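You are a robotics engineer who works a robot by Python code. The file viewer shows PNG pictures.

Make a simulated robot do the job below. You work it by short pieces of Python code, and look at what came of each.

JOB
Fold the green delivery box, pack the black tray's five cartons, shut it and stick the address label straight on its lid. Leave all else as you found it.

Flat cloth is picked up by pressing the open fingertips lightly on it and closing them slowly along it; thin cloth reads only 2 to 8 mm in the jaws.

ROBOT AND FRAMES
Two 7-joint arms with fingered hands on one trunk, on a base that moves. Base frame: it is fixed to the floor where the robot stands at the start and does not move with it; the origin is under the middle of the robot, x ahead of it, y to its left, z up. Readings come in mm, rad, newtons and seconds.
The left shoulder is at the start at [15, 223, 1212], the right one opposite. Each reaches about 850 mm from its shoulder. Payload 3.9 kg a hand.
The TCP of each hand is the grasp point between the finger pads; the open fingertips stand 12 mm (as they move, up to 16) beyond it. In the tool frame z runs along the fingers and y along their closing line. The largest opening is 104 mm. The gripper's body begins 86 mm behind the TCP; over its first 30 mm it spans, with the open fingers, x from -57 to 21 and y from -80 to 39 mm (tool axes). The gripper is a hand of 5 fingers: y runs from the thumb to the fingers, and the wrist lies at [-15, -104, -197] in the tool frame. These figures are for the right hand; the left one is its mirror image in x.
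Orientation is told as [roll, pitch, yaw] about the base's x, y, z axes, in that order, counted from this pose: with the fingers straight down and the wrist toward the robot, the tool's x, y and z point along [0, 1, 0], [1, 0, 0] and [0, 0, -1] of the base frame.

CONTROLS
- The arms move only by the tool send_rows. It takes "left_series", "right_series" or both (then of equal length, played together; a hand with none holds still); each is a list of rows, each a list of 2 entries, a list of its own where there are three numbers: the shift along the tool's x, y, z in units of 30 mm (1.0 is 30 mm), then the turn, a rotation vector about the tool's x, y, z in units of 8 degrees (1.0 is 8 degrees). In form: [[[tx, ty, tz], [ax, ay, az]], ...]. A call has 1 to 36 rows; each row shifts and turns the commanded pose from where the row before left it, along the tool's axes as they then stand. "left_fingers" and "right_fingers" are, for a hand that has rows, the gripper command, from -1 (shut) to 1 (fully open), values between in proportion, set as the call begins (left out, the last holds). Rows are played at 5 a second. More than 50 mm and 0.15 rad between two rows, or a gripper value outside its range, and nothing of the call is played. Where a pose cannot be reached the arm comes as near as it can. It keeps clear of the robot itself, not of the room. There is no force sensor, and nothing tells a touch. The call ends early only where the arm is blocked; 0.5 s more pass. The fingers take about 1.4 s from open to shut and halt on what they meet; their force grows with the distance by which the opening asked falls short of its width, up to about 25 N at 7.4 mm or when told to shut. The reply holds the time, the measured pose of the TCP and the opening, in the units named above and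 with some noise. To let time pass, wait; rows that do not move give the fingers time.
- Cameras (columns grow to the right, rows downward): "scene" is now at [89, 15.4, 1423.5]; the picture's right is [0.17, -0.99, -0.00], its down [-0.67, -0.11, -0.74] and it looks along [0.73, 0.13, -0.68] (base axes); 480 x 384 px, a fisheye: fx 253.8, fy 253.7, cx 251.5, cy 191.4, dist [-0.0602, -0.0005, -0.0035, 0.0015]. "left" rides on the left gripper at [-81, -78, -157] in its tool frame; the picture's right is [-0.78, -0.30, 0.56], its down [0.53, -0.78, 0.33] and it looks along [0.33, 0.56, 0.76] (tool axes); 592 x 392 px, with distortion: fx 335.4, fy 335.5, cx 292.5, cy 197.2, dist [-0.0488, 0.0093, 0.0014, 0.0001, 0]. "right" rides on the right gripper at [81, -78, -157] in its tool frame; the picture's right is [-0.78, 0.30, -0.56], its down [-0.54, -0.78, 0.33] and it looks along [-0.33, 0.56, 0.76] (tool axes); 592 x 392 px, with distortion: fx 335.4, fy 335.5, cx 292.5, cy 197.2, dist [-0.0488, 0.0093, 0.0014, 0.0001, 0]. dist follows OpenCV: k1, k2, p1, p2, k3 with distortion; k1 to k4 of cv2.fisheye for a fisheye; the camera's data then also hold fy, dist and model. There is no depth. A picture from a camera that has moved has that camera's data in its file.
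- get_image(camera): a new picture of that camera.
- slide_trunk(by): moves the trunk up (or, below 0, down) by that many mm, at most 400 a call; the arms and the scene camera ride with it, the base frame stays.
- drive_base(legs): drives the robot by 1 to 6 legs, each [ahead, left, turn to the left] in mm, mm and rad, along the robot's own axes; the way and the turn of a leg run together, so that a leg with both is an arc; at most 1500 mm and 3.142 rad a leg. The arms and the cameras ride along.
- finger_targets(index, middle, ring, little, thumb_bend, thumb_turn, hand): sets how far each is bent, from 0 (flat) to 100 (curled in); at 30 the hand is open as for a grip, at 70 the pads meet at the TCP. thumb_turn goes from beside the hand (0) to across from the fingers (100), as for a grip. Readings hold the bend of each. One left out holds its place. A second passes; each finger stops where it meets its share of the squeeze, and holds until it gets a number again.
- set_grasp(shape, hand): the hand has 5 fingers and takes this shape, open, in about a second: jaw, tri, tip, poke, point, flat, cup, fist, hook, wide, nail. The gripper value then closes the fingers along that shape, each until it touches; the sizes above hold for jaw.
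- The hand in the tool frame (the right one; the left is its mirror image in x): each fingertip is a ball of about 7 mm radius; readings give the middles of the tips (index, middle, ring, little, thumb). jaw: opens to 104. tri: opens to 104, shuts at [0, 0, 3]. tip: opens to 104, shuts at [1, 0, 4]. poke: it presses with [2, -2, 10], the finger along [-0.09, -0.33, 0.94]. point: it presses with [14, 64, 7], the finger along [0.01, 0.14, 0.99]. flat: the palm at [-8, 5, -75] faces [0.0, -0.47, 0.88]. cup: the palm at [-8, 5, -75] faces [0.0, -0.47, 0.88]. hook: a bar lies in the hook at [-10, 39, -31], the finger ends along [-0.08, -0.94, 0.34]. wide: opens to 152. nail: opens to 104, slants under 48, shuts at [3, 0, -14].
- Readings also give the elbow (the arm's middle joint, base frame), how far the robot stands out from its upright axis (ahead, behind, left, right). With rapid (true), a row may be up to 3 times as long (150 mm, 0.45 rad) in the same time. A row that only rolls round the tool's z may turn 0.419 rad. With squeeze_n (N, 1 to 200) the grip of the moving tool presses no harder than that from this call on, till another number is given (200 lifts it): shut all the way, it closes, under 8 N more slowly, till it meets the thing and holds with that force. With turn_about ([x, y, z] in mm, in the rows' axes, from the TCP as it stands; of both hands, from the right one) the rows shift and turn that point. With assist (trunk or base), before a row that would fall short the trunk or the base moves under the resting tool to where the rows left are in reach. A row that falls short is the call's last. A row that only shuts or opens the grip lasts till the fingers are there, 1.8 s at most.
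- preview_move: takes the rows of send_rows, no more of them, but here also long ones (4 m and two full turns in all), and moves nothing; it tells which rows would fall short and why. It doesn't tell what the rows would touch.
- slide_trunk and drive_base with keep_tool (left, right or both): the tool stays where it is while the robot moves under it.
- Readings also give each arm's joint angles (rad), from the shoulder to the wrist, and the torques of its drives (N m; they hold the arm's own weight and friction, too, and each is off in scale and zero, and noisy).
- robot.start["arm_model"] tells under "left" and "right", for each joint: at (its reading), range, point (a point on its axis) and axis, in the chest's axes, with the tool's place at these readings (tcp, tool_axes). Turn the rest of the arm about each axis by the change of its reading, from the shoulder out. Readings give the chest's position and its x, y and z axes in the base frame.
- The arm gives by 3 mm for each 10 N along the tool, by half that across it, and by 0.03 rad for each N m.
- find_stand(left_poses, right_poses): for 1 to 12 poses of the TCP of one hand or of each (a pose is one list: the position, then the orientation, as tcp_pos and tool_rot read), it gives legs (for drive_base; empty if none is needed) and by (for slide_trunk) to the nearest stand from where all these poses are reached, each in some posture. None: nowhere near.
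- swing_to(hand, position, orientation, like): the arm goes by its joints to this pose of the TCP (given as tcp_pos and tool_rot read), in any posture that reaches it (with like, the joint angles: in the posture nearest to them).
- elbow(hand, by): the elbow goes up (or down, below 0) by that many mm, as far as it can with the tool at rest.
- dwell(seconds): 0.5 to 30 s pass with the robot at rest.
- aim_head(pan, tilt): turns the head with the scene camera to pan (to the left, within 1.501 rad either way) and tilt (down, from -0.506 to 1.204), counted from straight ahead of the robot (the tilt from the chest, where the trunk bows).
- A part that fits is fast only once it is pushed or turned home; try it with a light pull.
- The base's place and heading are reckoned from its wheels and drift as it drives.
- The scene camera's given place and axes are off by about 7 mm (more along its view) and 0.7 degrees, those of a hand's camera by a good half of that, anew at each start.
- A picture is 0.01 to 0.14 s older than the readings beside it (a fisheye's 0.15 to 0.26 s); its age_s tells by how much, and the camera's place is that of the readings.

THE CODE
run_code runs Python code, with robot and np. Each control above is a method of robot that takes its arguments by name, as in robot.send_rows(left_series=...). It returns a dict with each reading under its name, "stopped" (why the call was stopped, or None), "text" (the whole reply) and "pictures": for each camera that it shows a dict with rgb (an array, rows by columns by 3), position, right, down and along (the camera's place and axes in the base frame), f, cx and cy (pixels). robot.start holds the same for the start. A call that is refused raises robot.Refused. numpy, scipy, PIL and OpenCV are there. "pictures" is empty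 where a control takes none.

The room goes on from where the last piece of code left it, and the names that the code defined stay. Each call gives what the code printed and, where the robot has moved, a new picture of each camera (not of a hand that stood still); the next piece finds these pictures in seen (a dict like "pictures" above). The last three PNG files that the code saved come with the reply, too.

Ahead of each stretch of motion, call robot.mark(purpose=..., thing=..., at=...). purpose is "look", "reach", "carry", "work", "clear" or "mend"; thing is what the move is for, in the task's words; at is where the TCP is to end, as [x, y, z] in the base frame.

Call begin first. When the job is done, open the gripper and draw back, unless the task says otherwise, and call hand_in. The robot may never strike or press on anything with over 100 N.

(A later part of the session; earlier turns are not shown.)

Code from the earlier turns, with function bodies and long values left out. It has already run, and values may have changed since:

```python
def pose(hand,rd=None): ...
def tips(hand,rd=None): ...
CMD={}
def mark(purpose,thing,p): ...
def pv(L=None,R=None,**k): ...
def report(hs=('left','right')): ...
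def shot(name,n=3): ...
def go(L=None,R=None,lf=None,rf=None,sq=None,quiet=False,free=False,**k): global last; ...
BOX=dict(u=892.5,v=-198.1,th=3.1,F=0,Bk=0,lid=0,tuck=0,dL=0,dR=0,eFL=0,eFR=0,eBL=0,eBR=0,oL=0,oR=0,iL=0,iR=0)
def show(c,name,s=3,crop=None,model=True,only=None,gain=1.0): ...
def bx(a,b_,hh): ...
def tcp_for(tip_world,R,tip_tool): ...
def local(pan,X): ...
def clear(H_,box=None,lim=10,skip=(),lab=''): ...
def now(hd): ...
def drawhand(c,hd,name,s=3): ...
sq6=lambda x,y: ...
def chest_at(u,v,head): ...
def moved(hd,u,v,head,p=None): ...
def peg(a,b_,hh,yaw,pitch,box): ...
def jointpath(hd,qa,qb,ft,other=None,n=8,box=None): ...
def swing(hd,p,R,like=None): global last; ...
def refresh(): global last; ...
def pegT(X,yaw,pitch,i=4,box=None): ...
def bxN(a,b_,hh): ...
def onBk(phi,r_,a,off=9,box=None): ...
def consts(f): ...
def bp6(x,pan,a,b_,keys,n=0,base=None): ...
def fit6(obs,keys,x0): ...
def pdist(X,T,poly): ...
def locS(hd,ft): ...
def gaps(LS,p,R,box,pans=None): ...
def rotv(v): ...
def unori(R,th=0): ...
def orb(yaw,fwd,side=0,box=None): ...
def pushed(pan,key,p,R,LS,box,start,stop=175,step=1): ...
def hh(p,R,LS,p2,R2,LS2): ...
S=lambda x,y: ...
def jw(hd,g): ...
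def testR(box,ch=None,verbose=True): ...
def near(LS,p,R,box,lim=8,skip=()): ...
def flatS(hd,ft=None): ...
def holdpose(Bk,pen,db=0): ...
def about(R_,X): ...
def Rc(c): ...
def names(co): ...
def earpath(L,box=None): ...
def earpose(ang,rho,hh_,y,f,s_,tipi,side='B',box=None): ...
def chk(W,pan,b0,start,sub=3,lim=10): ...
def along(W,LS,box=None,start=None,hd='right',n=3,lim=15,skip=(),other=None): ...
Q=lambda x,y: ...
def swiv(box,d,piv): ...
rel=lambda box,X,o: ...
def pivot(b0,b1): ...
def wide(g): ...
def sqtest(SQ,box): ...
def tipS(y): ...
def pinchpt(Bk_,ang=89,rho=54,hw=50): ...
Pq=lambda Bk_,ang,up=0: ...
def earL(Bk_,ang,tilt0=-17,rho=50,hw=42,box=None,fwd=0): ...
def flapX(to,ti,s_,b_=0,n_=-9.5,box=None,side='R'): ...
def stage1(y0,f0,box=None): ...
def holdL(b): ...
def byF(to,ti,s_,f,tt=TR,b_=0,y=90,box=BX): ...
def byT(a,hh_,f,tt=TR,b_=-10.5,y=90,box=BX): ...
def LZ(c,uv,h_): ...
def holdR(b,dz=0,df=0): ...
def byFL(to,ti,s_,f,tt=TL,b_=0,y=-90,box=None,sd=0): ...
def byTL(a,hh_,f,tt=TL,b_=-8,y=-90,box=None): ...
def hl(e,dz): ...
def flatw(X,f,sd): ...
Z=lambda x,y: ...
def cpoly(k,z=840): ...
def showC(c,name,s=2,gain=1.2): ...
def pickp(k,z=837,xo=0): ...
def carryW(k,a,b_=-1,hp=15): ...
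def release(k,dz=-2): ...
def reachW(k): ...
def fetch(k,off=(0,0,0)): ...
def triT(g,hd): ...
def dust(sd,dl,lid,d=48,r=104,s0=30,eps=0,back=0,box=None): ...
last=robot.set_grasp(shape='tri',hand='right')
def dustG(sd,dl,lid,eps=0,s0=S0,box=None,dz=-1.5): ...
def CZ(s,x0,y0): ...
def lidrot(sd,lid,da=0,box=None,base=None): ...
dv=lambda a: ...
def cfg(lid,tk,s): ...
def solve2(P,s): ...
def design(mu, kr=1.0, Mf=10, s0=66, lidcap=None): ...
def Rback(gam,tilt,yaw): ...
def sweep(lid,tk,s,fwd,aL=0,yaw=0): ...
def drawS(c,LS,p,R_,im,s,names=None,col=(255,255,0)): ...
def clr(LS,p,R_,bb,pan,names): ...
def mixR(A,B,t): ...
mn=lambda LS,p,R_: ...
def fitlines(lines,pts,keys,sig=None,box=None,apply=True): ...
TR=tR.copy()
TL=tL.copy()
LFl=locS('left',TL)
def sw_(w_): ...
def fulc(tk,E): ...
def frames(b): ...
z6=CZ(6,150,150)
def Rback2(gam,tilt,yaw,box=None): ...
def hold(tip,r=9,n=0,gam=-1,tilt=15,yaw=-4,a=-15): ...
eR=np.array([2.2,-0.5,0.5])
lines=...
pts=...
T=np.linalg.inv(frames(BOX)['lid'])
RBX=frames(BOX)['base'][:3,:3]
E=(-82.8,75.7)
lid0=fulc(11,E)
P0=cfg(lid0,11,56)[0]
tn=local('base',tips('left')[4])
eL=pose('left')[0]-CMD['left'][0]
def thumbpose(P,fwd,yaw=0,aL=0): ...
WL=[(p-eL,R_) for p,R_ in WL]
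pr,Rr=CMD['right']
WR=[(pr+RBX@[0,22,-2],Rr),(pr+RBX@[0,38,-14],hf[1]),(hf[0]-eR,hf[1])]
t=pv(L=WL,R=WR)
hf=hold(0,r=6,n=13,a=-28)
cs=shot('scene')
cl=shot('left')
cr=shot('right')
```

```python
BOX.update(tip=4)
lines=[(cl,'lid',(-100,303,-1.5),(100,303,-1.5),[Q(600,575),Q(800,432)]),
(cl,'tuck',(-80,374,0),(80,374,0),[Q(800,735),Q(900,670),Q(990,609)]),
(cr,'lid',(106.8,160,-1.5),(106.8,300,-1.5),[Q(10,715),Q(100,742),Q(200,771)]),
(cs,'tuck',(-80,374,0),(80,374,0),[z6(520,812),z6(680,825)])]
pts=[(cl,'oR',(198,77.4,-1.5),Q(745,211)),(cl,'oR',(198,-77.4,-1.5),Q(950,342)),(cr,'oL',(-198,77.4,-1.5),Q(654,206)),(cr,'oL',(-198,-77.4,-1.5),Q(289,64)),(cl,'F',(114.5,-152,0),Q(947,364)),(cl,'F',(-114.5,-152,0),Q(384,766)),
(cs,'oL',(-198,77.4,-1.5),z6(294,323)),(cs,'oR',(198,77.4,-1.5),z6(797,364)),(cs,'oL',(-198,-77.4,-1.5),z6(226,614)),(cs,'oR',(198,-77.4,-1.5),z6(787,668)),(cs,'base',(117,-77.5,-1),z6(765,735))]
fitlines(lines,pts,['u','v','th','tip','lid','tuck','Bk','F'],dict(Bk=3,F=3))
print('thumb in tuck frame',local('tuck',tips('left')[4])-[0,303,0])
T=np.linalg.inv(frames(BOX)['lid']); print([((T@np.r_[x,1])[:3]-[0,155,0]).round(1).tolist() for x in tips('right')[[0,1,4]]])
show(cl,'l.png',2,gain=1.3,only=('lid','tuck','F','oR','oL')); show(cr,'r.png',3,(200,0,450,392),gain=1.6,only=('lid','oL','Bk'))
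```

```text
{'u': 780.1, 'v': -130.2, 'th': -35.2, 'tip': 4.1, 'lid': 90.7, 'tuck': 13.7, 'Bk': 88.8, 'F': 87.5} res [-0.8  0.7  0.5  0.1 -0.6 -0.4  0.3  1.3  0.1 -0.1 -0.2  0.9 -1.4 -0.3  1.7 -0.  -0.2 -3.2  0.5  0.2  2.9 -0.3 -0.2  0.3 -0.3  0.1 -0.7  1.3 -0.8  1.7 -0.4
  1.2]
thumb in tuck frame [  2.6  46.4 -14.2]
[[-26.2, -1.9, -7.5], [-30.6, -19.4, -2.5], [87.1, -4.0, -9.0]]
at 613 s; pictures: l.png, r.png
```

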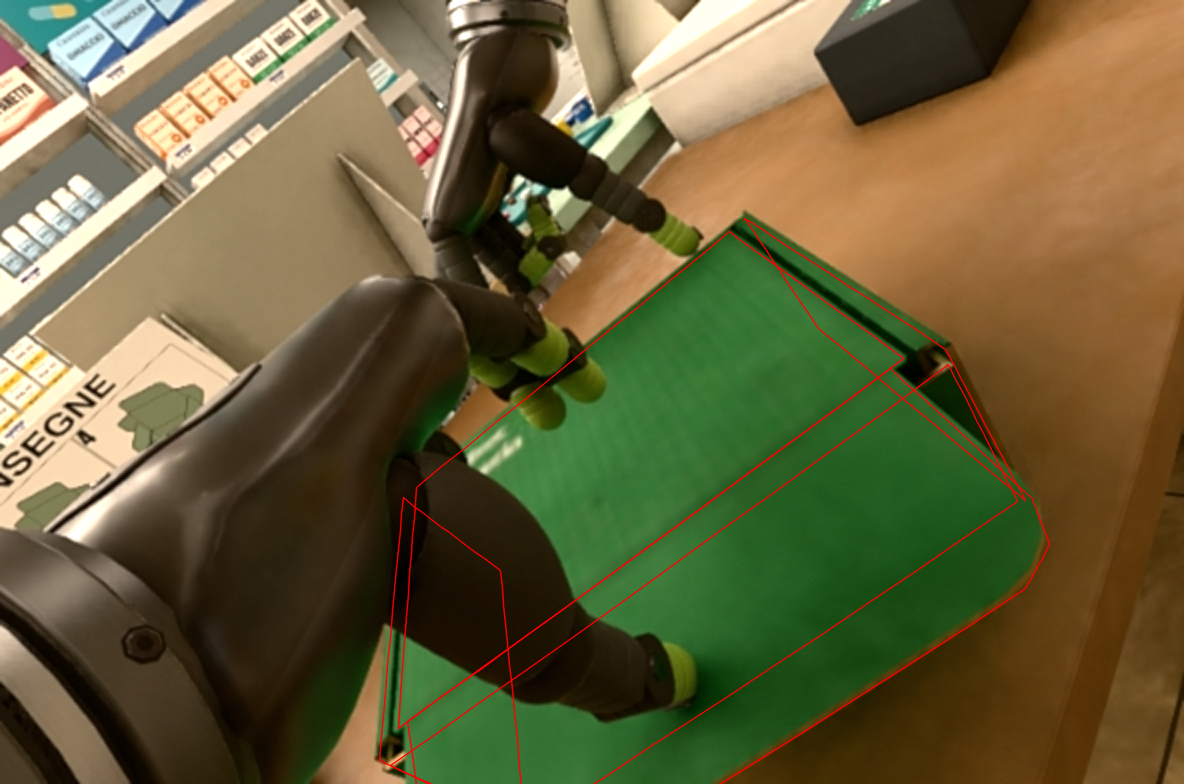

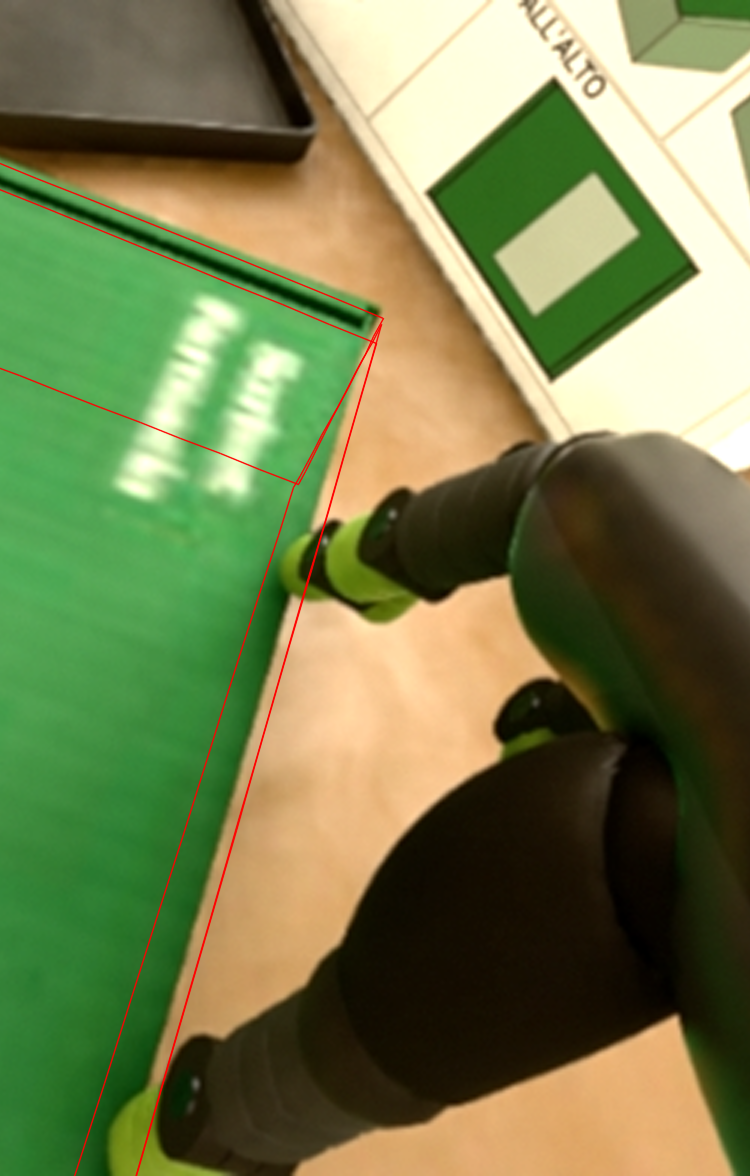

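```python
BOXt=dict(BOX); BOX.update(tip=0,Bk=91,lid=88.6,tuck=8); HB=np.array([76+79*np.cos(np.radians(BOX['Bk'])),79*np.sin(np.radians(BOX['Bk']))]); RBX=frames(BOX)['base'][:3,:3]
tn=local('base',tips('left')[4]); print('thumb',tn,'index',local('base',tips('right')[0]))
eL=pose('left')[0]-CMD['left'][0]; eR=pose('right')[0]-CMD['right'][0]
TR[0]=[9,57,3.5]
P0=cfg(88.6,8,59)[0]; print(P0)
WL=[thumbpose((tn[1]-2,tn[2]+4),29,-10,tn[0]),thumbpose(P0+[0,1.5],29,-10,tn[0]),thumbpose(P0+[0,0.5],29,-10,tn[0])]
WL=[(p-eL,R_) for p,R_ in WL]
WR=[hold(0,r=2,n=15,a=-27,tilt=13,yaw=-4.5),hold(0,r=10,n=7,a=-27,tilt=13,yaw=-4.5),hold(0,r=10,n=-6,a=-27,tilt=13,yaw=-4.5)]
T=np.linalg.inv(frames(BOX)['lid']); print([((T@np.r_[WR[-1][0]+WR[-1][1]@x,1])[:3]-[0,155,0]).round(1).tolist() for x in TR[[0,1,4]]])
WR=[(p-eR,R_) for p,R_ in WR]
mark('work','green delivery box (hold it down at the rear)',WR[-1][0])
go(L=WL,R=WR,v=6,w=3)
cs=shot('scene'); cl=shot('left'); cr=shot('right')
print([((T@np.r_[x,1])[:3]-[0,155,0]).round(1).tolist() for x in tips('right')[[0,1,4]]]); print('thumb in tuck frame',local('tuck',tips('left')[4])-[0,303,0])
show(cl,'l.png',2,gain=1.3,only=('lid','tuck','F','oR','oL')); show(cr,'r.png',2,gain=1.3,only=('lid','tuck','F','oR','oL','iR','Bk'))
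```

```text
thumb [   2.6 -124.8   80. ] index [-26.2  72.8  97.6]
[-133.    81.1]
[[-27.0, 10.0, -2.5], [-28.0, -7.7, 1.4], [89.1, 9.9, -4.0]]
left at [ 736.3 -210.7  929.5] err [-2.7 -0.5  1.2] rot err [-0.1 -0.1 -0.4] w 77.1 elbow [ 314.3 -217.1 1021.2] tq [6.82, 3.62, 2.39, 3.7, -0.22, 0.17, -0.02]
right at [846.  -88.  908.9] err [1.9 2.6 2.5] rot err [0.1 0.2 0. ] w 101.2 elbow [1000.3 -392.2 1202.2] tq [22.1, -0.07, 5.58, 1.49, 0.31, -0.19, -0.03]
[[-30.0, 7.6, -7.2], [-28.9, -9.8, -1.5], [89.3, 7.4, -6.4]]
thumb in tuck frame [  3.1  54.5 -10.2]
at 615 s; pictures: scene, right, left, l.png, r.png
```

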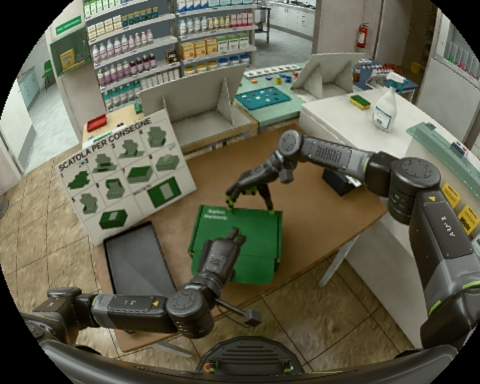

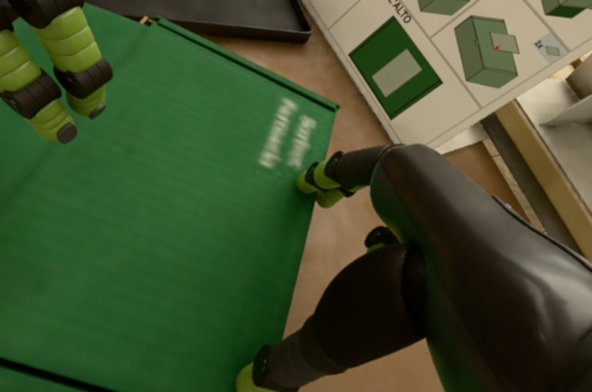

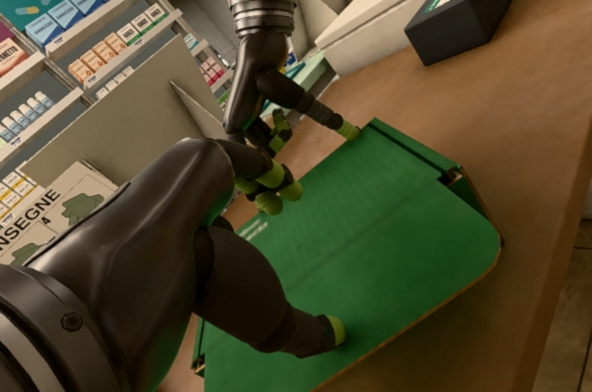

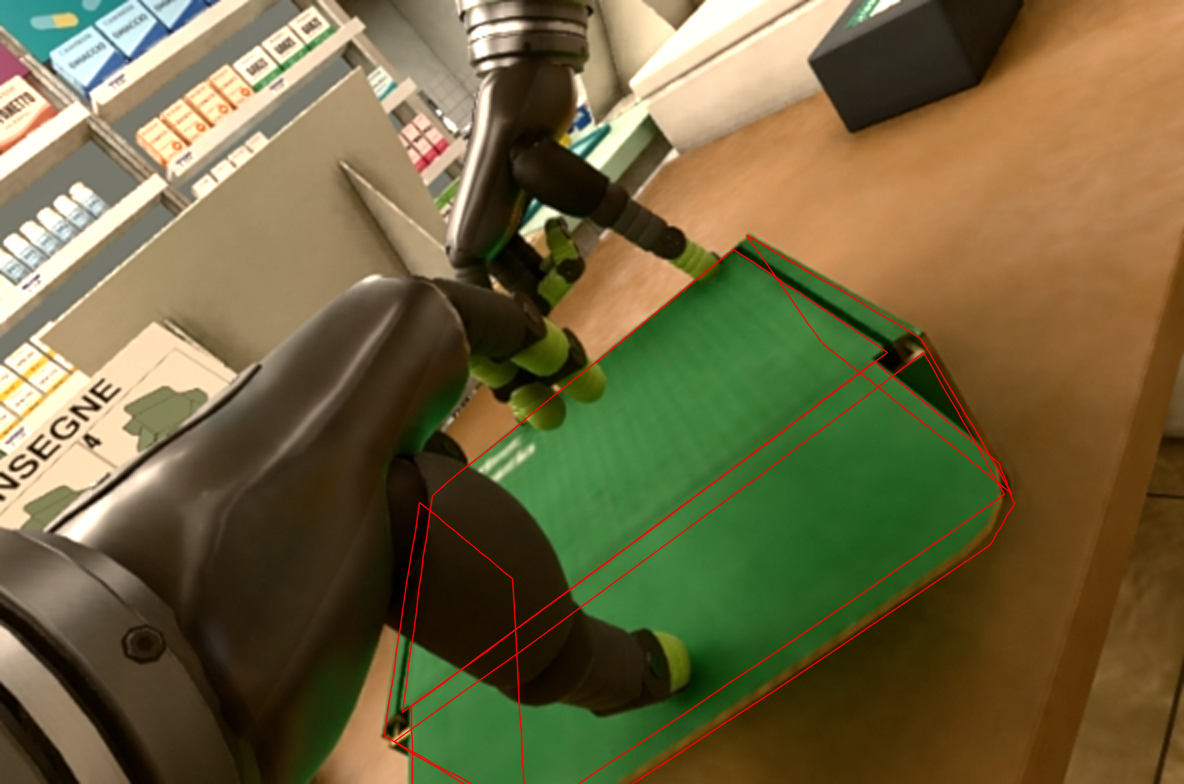

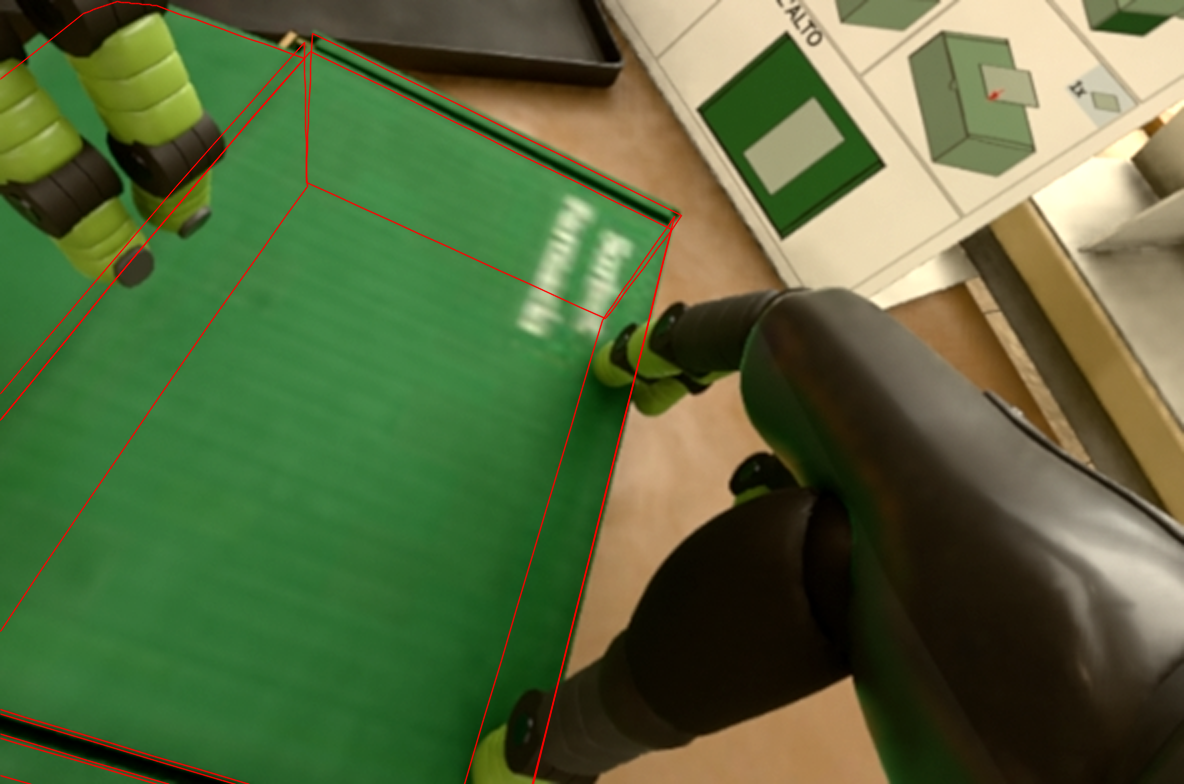

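```python
TL[4]=[0,-47.5,2.7]; E=(-79.5,76)
eL=np.array([-3.5,-1.5,1.0])
W=[]
for tk,fw,yw in [(12,31,-11),(25,34,-12),(38,37,-14),(50,40,-15)]:
    lid=fulc(tk,E); P=cfg(lid,tk,58.5)[0]; p,R_=thumbpose(P,fw,yw,3); W.append((p-eL,R_)); print(tk,round(lid,1),P.round(),near(LFl,p,R_,dict(BOX,lid=lid,tuck=tk),25))
print(pv(L=W))
pr,Rr=CMD['right']
mark('work','tuck flap of the green delivery box',W[-1][0])
go(L=W,R=[(pr+[0,0,-3],Rr)]*4,v=7,w=3)
cs=shot('scene'); cl=shot('left'); cr=shot('right')
BOX.update(lid=lid,tuck=50)
print('thumb',local('base',tips('left')[4]),'in tuck frame',local('tuck',tips('left')[4])-[0,303,0])
show(cl,'l.png',2,gain=1.6,only=('lid','tuck','F','oR','oL')); show(cr,'r.png',2,gain=1.3,only=('lid','tuck','F','oR','oL','iR','Bk'))
```

```text
12 89.1 [-132.   75.] {'tuck': (1.1, 'Ttip')}
25 88.4 [-130.   64.] {'tuck': (0.9, 'Ttip')}
38 87.7 [-126.   55.] {'lid': (20.1, 'Itip'), 'tuck': (0.8, 'Ttip')}
50 86.6 [-119.   48.] {'lid': (14.9, 'Itip'), 'tuck': (0.7, 'Ttip')}
4 rows: ['every row is in reach']
every row is in reach
left fingertips at the last pose, as now bent (base frame): [[799.0, 38.0, 929.0], [784.0, 48.0, 929.0], [727.0, -8.0, 940.0], [714.0, -6.0, 945.0], [752.0, -15.0, 871.0]]
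left at [ 739.6 -207.9  903.2] err [-4.4 -2.2  1.7] rot err [-0.3  0.5 -0.5] w 77.7 elbow [ 284.6 -229.2 1025.3] tq [6.07, 5.12, 3.3, 2.99, -0.73, -0.13, -0.03]
right at [844.4 -87.5 909.7] err [0.2 3.  6.3] rot err [ 0.5  0.6 -0.4] w 97.7 elbow [ 997.3 -392.7 1197.1] tq [18.45, 0.4, 3.9, 1.09, -0.53, -0.43, -0.24]
thumb [   1.6 -122.9   47.3] in tuck frame [  1.6  61.4 -11.2]
at 617 s; pictures: scene, left, l.png, r.png
```

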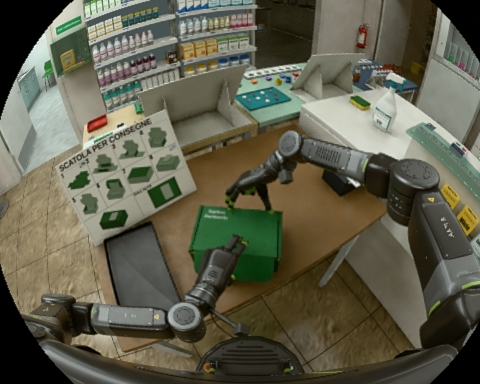

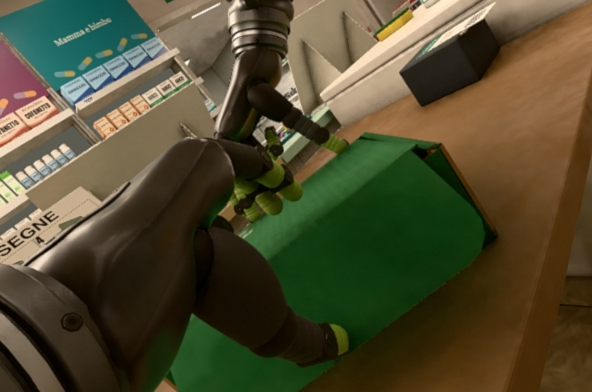

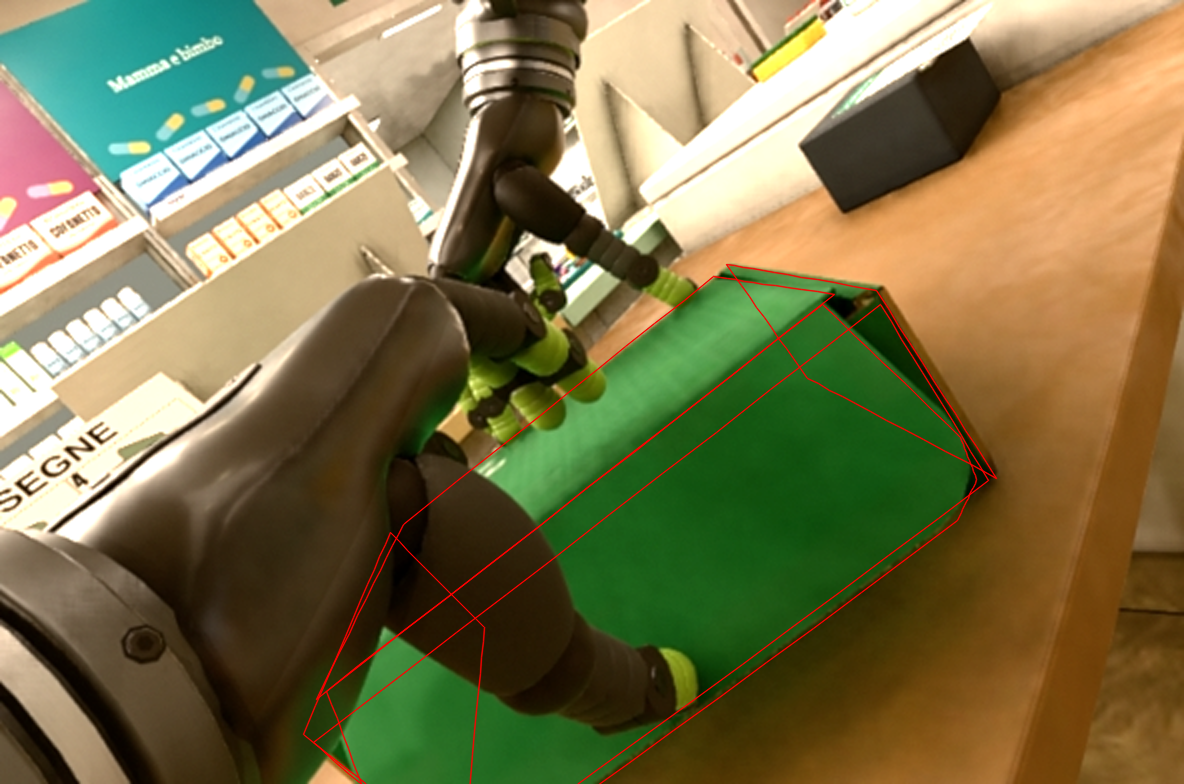

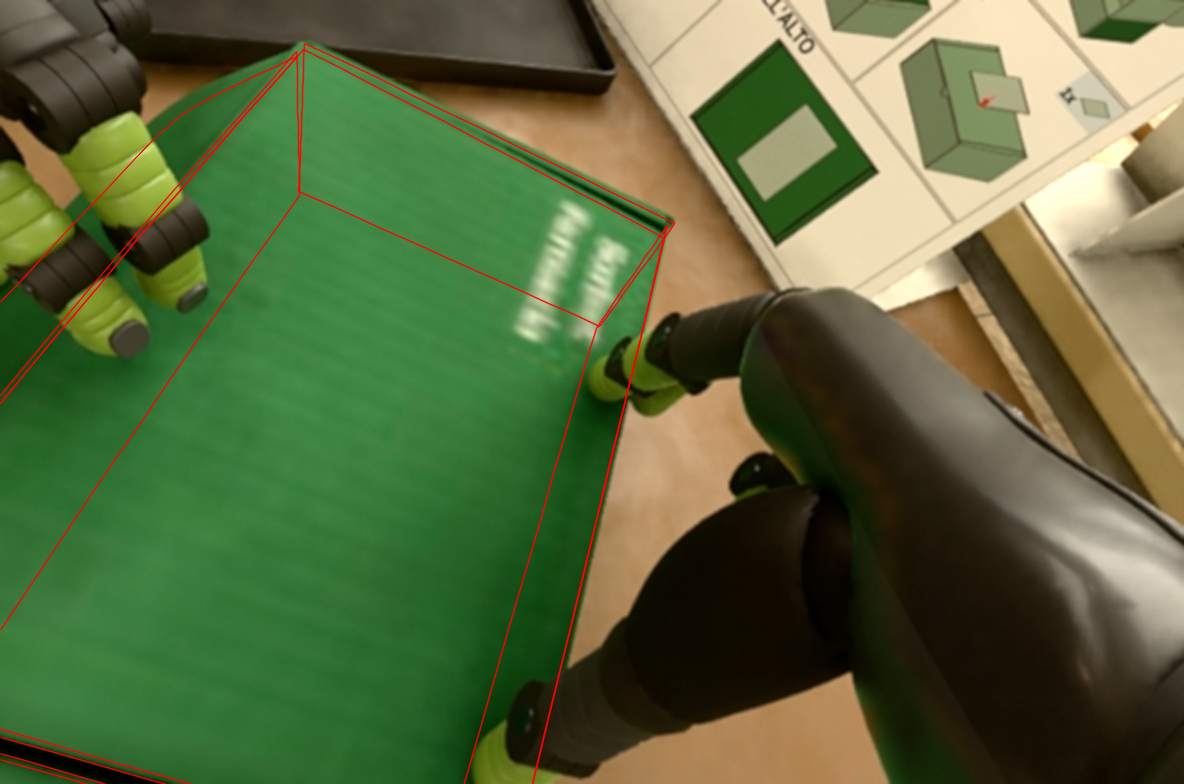

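```python
lines=[(cl,'lid',(-100,303,-1.5),(100,303,-1.5),[Q(600,467),Q(760,347)]),
(cl,'tuck',(-80,374,-1),(80,374,-1),[Q(720,680),Q(820,611),Q(920,540)])]
pts=[(cl,'lid',(107.5,303,-1.5),Q(833,291)),(cr,'lid',(-107.5,303,-1.5),Q(303,42))]
fitlines(lines,pts,['lid','tuck'])
sN=local('tuck',tips('left')[4])-[0,303,0]; print('thumb in tuck frame',sN)
eL=pose('left')[0]-CMD['left'][0]; TL[4]=((tips('left')-pose('left')[0])@pose('left')[1])[4]; print(eL,TL[4])
W=[]
for lid,tk,fw,s in [(83,60,39,60),(79,70,38,59),(73,79,35,58)]:
    P,C,T_=cfg(lid,tk,s); p,R_=thumbpose(P,fw,-15,2); W.append((p-eL,R_)); print(lid,tk,P.round(),'fulc',round(fulc(tk,(-79,76)),1),near(LFl,p,R_,dict(BOX,lid=lid,tuck=tk),25))
print(pv(L=W))
```

```text
{'lid': 86.5, 'tuck': 39.4} res [-1.5  0.6 -1.5  0.1  1.4 -0.  -1.6  0.7  0.7]
thumb in tuck frame [ 1.6 62.5  0.5]
[-4.4 -2.2  1.7] [ -0.  -50.4   2.4]
83 60 [-115.   51.] fulc 85.6 {'lid': (11.2, 'Itip'), 'tuck': (-0.3, 'Ttip')}
79 70 [-108.   58.] fulc 83.7 {'F': (18.6, 'Ttip'), 'lid': (9.4, 'Itip'), 'tuck': (-0.8, 'Ttip')}
73 79 [-102.   72.] fulc 80.5 {'F': (11.4, 'Ttip'), 'lid': (9.4, 'Itip'), 'tuck': (-1.1, 'Ttip')}
3 rows: ['every row is in reach']
every row is in reach
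left fingertips at the last pose, as now bent (base frame): [[808.0, 62.0, 947.0], [793.0, 72.0, 947.0], [737.0, 17.0, 965.0], [724.0, 19.0, 970.0], [756.0, 1.0, 894.0]]
at 617 s; pictures: scene
```

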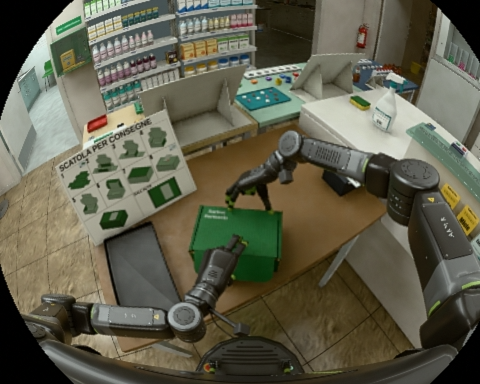

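```python
mark('work','tuck flap of the green delivery box',W[-1][0])
go(L=W,v=6,w=3)
cs=shot('scene'); cl=shot('left'); cr=shot('right')
BOX.update(lid=73,tuck=79)
print('thumb',local('base',tips('left')[4]),'in tuck frame',local('tuck',tips('left')[4])-[0,303,0]); report(['right'])
show(cl,'l.png',2,gain=1.8,only=('lid','tuck','F','oR','oL')); show(cr,'r.png',2,gain=1.3,only=('lid','tuck','F','oR','oL','iR','Bk'))
```

```text
left at [ 752.6 -190.3  924.7] err [-5.4 -3.3  1.3] rot err [-0.3  0.5 -0.3] w 78.6 elbow [ 305.2 -209.6 1034.6] tq [9.09, 4.38, 5.02, 3.41, -1.26, -0.02, -0.09]
thumb [  3.1 -98.4  73.5] in tuck frame [ 3.1 55.2 -6.4]
right at [844.5 -87.6 910. ] err [0.3 3.  6.6] rot err [ 0.5  0.6 -0.4] w 96.9 elbow [ 997.3 -392.7 1197.1] tq [18.64, 0.85, 3.22, 1.37, -0.56, -0.37, -0.18]
at 619 s; pictures: scene, left, l.png, r.png
```

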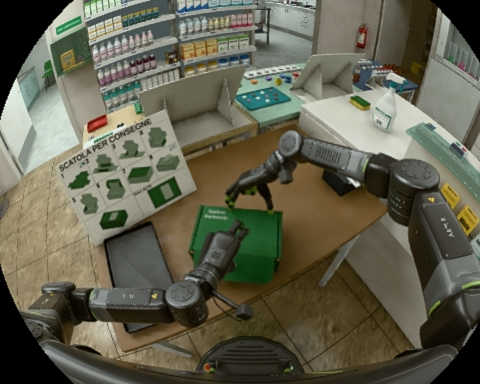

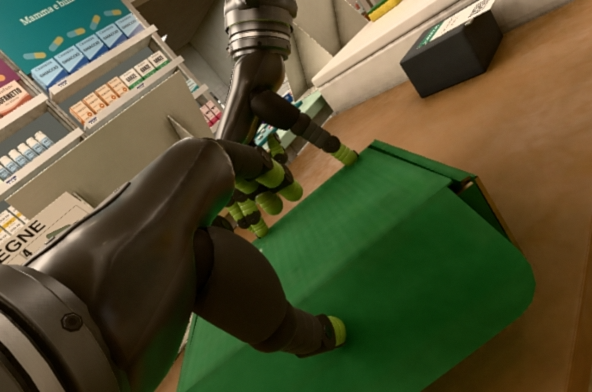

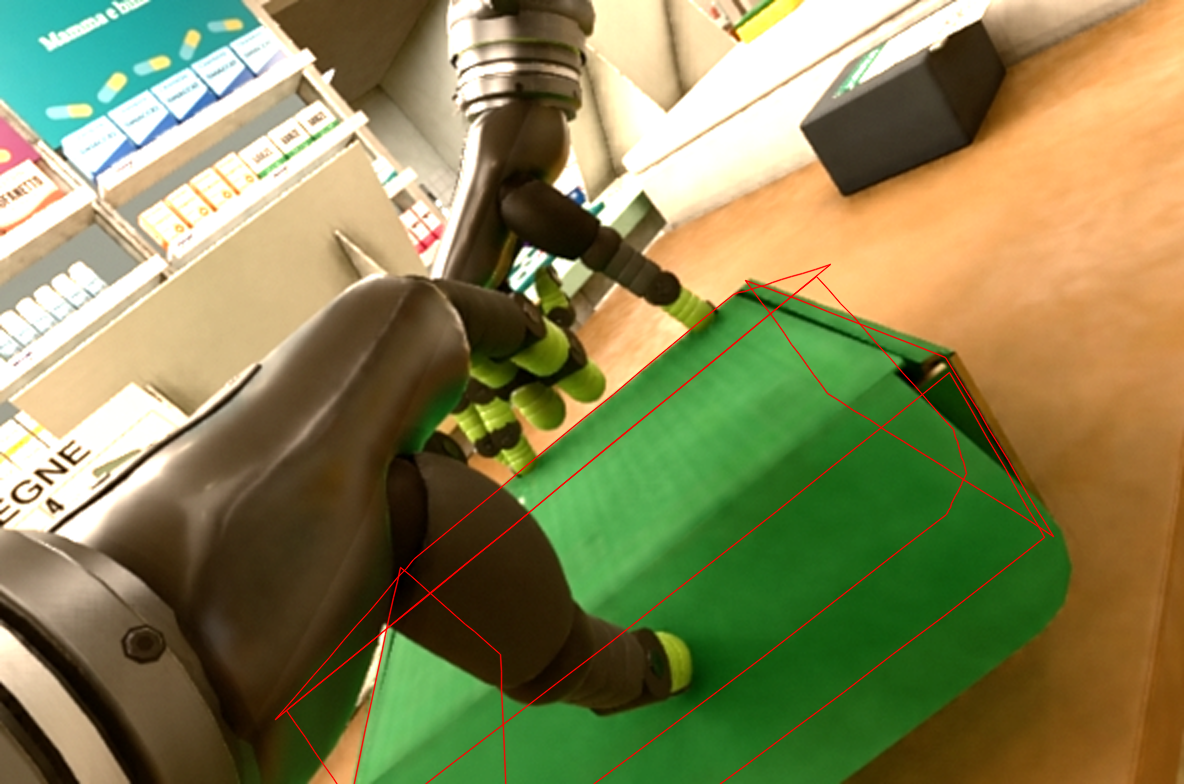

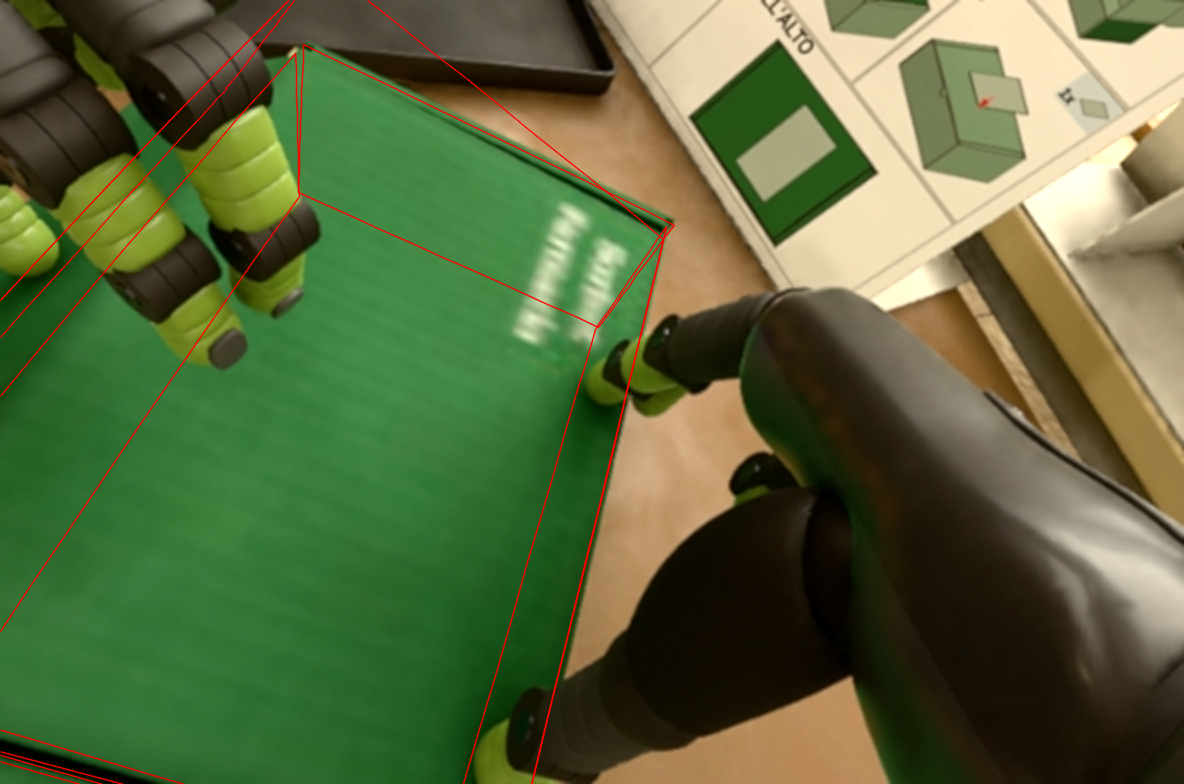

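```python
BOX.update(lid=88,tuck=33)
GL=0.73; TL=triT(GL,'left'); TL[4]=[0,-7.5-52*(GL+1)/2-0.3,2.6]; LFl=locS('left',TL); print(TL.round(1).tolist())
eL=np.array([-3.5,-1.5,1.0])
w1=thumbpose((-122,84),33,-12,2); w2=thumbpose((-153,92),30,-8,2)
WL=[(p-eL,R_) for p,R_ in (w1,w2,w2,w2,w2)]
TR=np.array([[9,58,3.5],[-9,59.4,3.4],[-25.3,-7.4,-55.9],[-35.8,-8.9,-62.3],[0.2,-59.3,2]]); LFr=locS('right',TR)
pr,Rr=CMD['right']; eR=np.array([1.8,0.3,0.5])
RBK=Rback2(3,7,-3.6); PBK=tcp_for(bx(-32,74.6+1.5+7+1.5,73),RBK,TR[0]); print(np.array([local('base',PBK+RBK@x) for x in TR])[[0,1,4]].round(1),clr(LFr,PBK,RBK,BOX,'Bk',('Itip','Id','Ttip','Td','Tp')))
up=hold(0,r=6,n=5,a=-29,tilt=12,yaw=-4.5); bk=(PBK+RBX@[0,4,12],mixR(up[1],RBK,0.6))
WR=[(pr,Rr),(pr,Rr),(up[0]-eR,up[1]),(bk[0]-eR,bk[1]),(PBK-eR,RBK)]
along(WR[2:],LFr,start=(WR[2][0],WR[2][1]),lim=8); along(WL[:2],LFl,hd='left',lim=15)
print(pv(L=WL,R=WR))
```

```text
[[-9.0, 52.0, 3.5], [9.0, 52.0, 4.0], [25.0, -7.3, -54.0], [36.5, -8.0, -61.0], [0.0, -52.8, 2.6]]
[[-32.   84.6  73. ]
 [-32.3 102.5  71. ]
 [ 85.5  85.4  67.3]] {'Itip': 1.4, 'Id': 1.9, 'Ttip': 1.6, 'Td': 2.4, 'Tp': 28.7}
* [28. 73. 95.] {'Bk': (6.4, 'Mtip'), 'lid': (5.2, 'Itip')} 
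  [28. 73. 95.] {'Bk': (6.4, 'Mtip'), 'lid': (5.2, 'Itip')} 
  [28. 73. 95.] {'Bk': (6.4, 'Mtip'), 'lid': (5.2, 'Itip')} 
* [28. 73. 95.] {'Bk': (6.4, 'Mtip'), 'lid': (5.2, 'Itip')} 
  [27. 79. 91.] {'Bk': (2.0, 'Ttip'), 'lid': (2.0, 'Ttip')} 
  [26. 86. 87.] {'Bk': (0.5, 'Ttip'), 'lid': (0.5, 'Ttip')} 
* [25. 93. 84.] {'Bk': (5.0, 'Ttip'), 'lid': (5.0, 'Ttip')} 
  [25. 91. 80.] {'Bk': (3.6, 'Ttip'), 'lid': (3.7, 'Itip')} 
  [25. 90. 76.] {'Bk': (2.2, 'Itip'), 'lid': (2.7, 'Itip')} 
* [25. 89. 72.] {'Bk': (0.8, 'Itip'), 'lid': (1.2, 'Id')} 
* [ 15. -59. 101.] {'F': (12.2, 'Ttip'), 'tuck': (-5.1, 'Ttip')} 
  [ 14. -65. 106.] {'tuck': (2.2, 'Ttip')} 
  [ 13. -71. 110.] {'tuck': (9.6, 'Ttip')} 
* [ 13. -77. 114.] {} 
  [ 12. -86. 116.] {} 
  [ 11. -96. 118.] {} 
* [  10. -106.  120.] {} 
5 rows: ['every row is in reach']
every row is in reach
left fingertips at the last pose, as now bent (base frame): [[786.0, 24.0, 962.0], [770.0, 32.0, 962.0], [721.0, -28.0, 986.0], [709.0, -26.0, 992.0], [742.0, -42.0, 917.0]]
right fingertips at the last pose, as now bent (base frame): [[786.0, 186.0, 893.0], [788.0, 204.0, 892.0], [860.0, 199.0, 946.0], [866.0, 209.0, 951.0], [892.0, 151.0, 889.0]]
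at 619 s; pictures: scene
```

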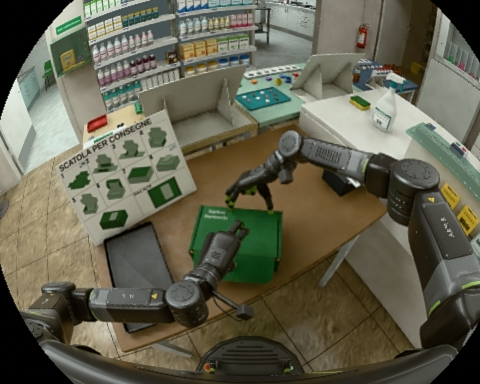

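```python
bk=(PBK+RBX@[0,3,17],mixR(up[1],RBK,0.6)); WR[3]=(bk[0]-eR,bk[1])
mark('reach','tuck flap of the green delivery box (its rim)',WL[-1][0])
go(L=WL,R=WR,lf=GL,rf=1.0,v=12,w=4)
cs=shot('scene'); cl=shot('left'); cr=shot('right')
BOX.update(lid=70,tuck=30)
print('thumb',local('base',tips('left')[4]),'R',np.array([local('base',x) for x in tips('right')])[[0,4]].round(1))
show(cl,'l.png',2,gain=1.8,only=('lid','tuck','F','oR','oL')); show(cr,'r.png',2,gain=1.3,only=('lid','tuck','F','oR','oL','iR','Bk')); show(cs,'s.png',6,(150,150,330,320),gain=1.5,only=('lid','tuck','oR','oL'))
```

```text
left at [ 726.2 -226.3  943.3] err [-1.3 -3.8  1.7] rot err [ 0.2  0.1 -0.3] w 88.7 elbow [ 315.3 -225.2 1019.1] tq [7.08, 3.38, 3.28, 4.5, -1.01, 0.27, 0.03]
right at [855.7 -70.9 893.7] err [ 3.9  1.3 -0.2] rot err [0.  0.1 0.2] w 96.8 elbow [ 998.7 -398.2 1185.1] tq [25.37, -0.18, 7.84, 1.52, 0.7, 0.12, -0.04]
thumb [   3.9 -152.9   92. ] R [[-27.1  86.5  71.5]
 [ 86.1  88.1  67.9]]
at 623 s; pictures: scene, right, left, l.png, r.png, s.png
```

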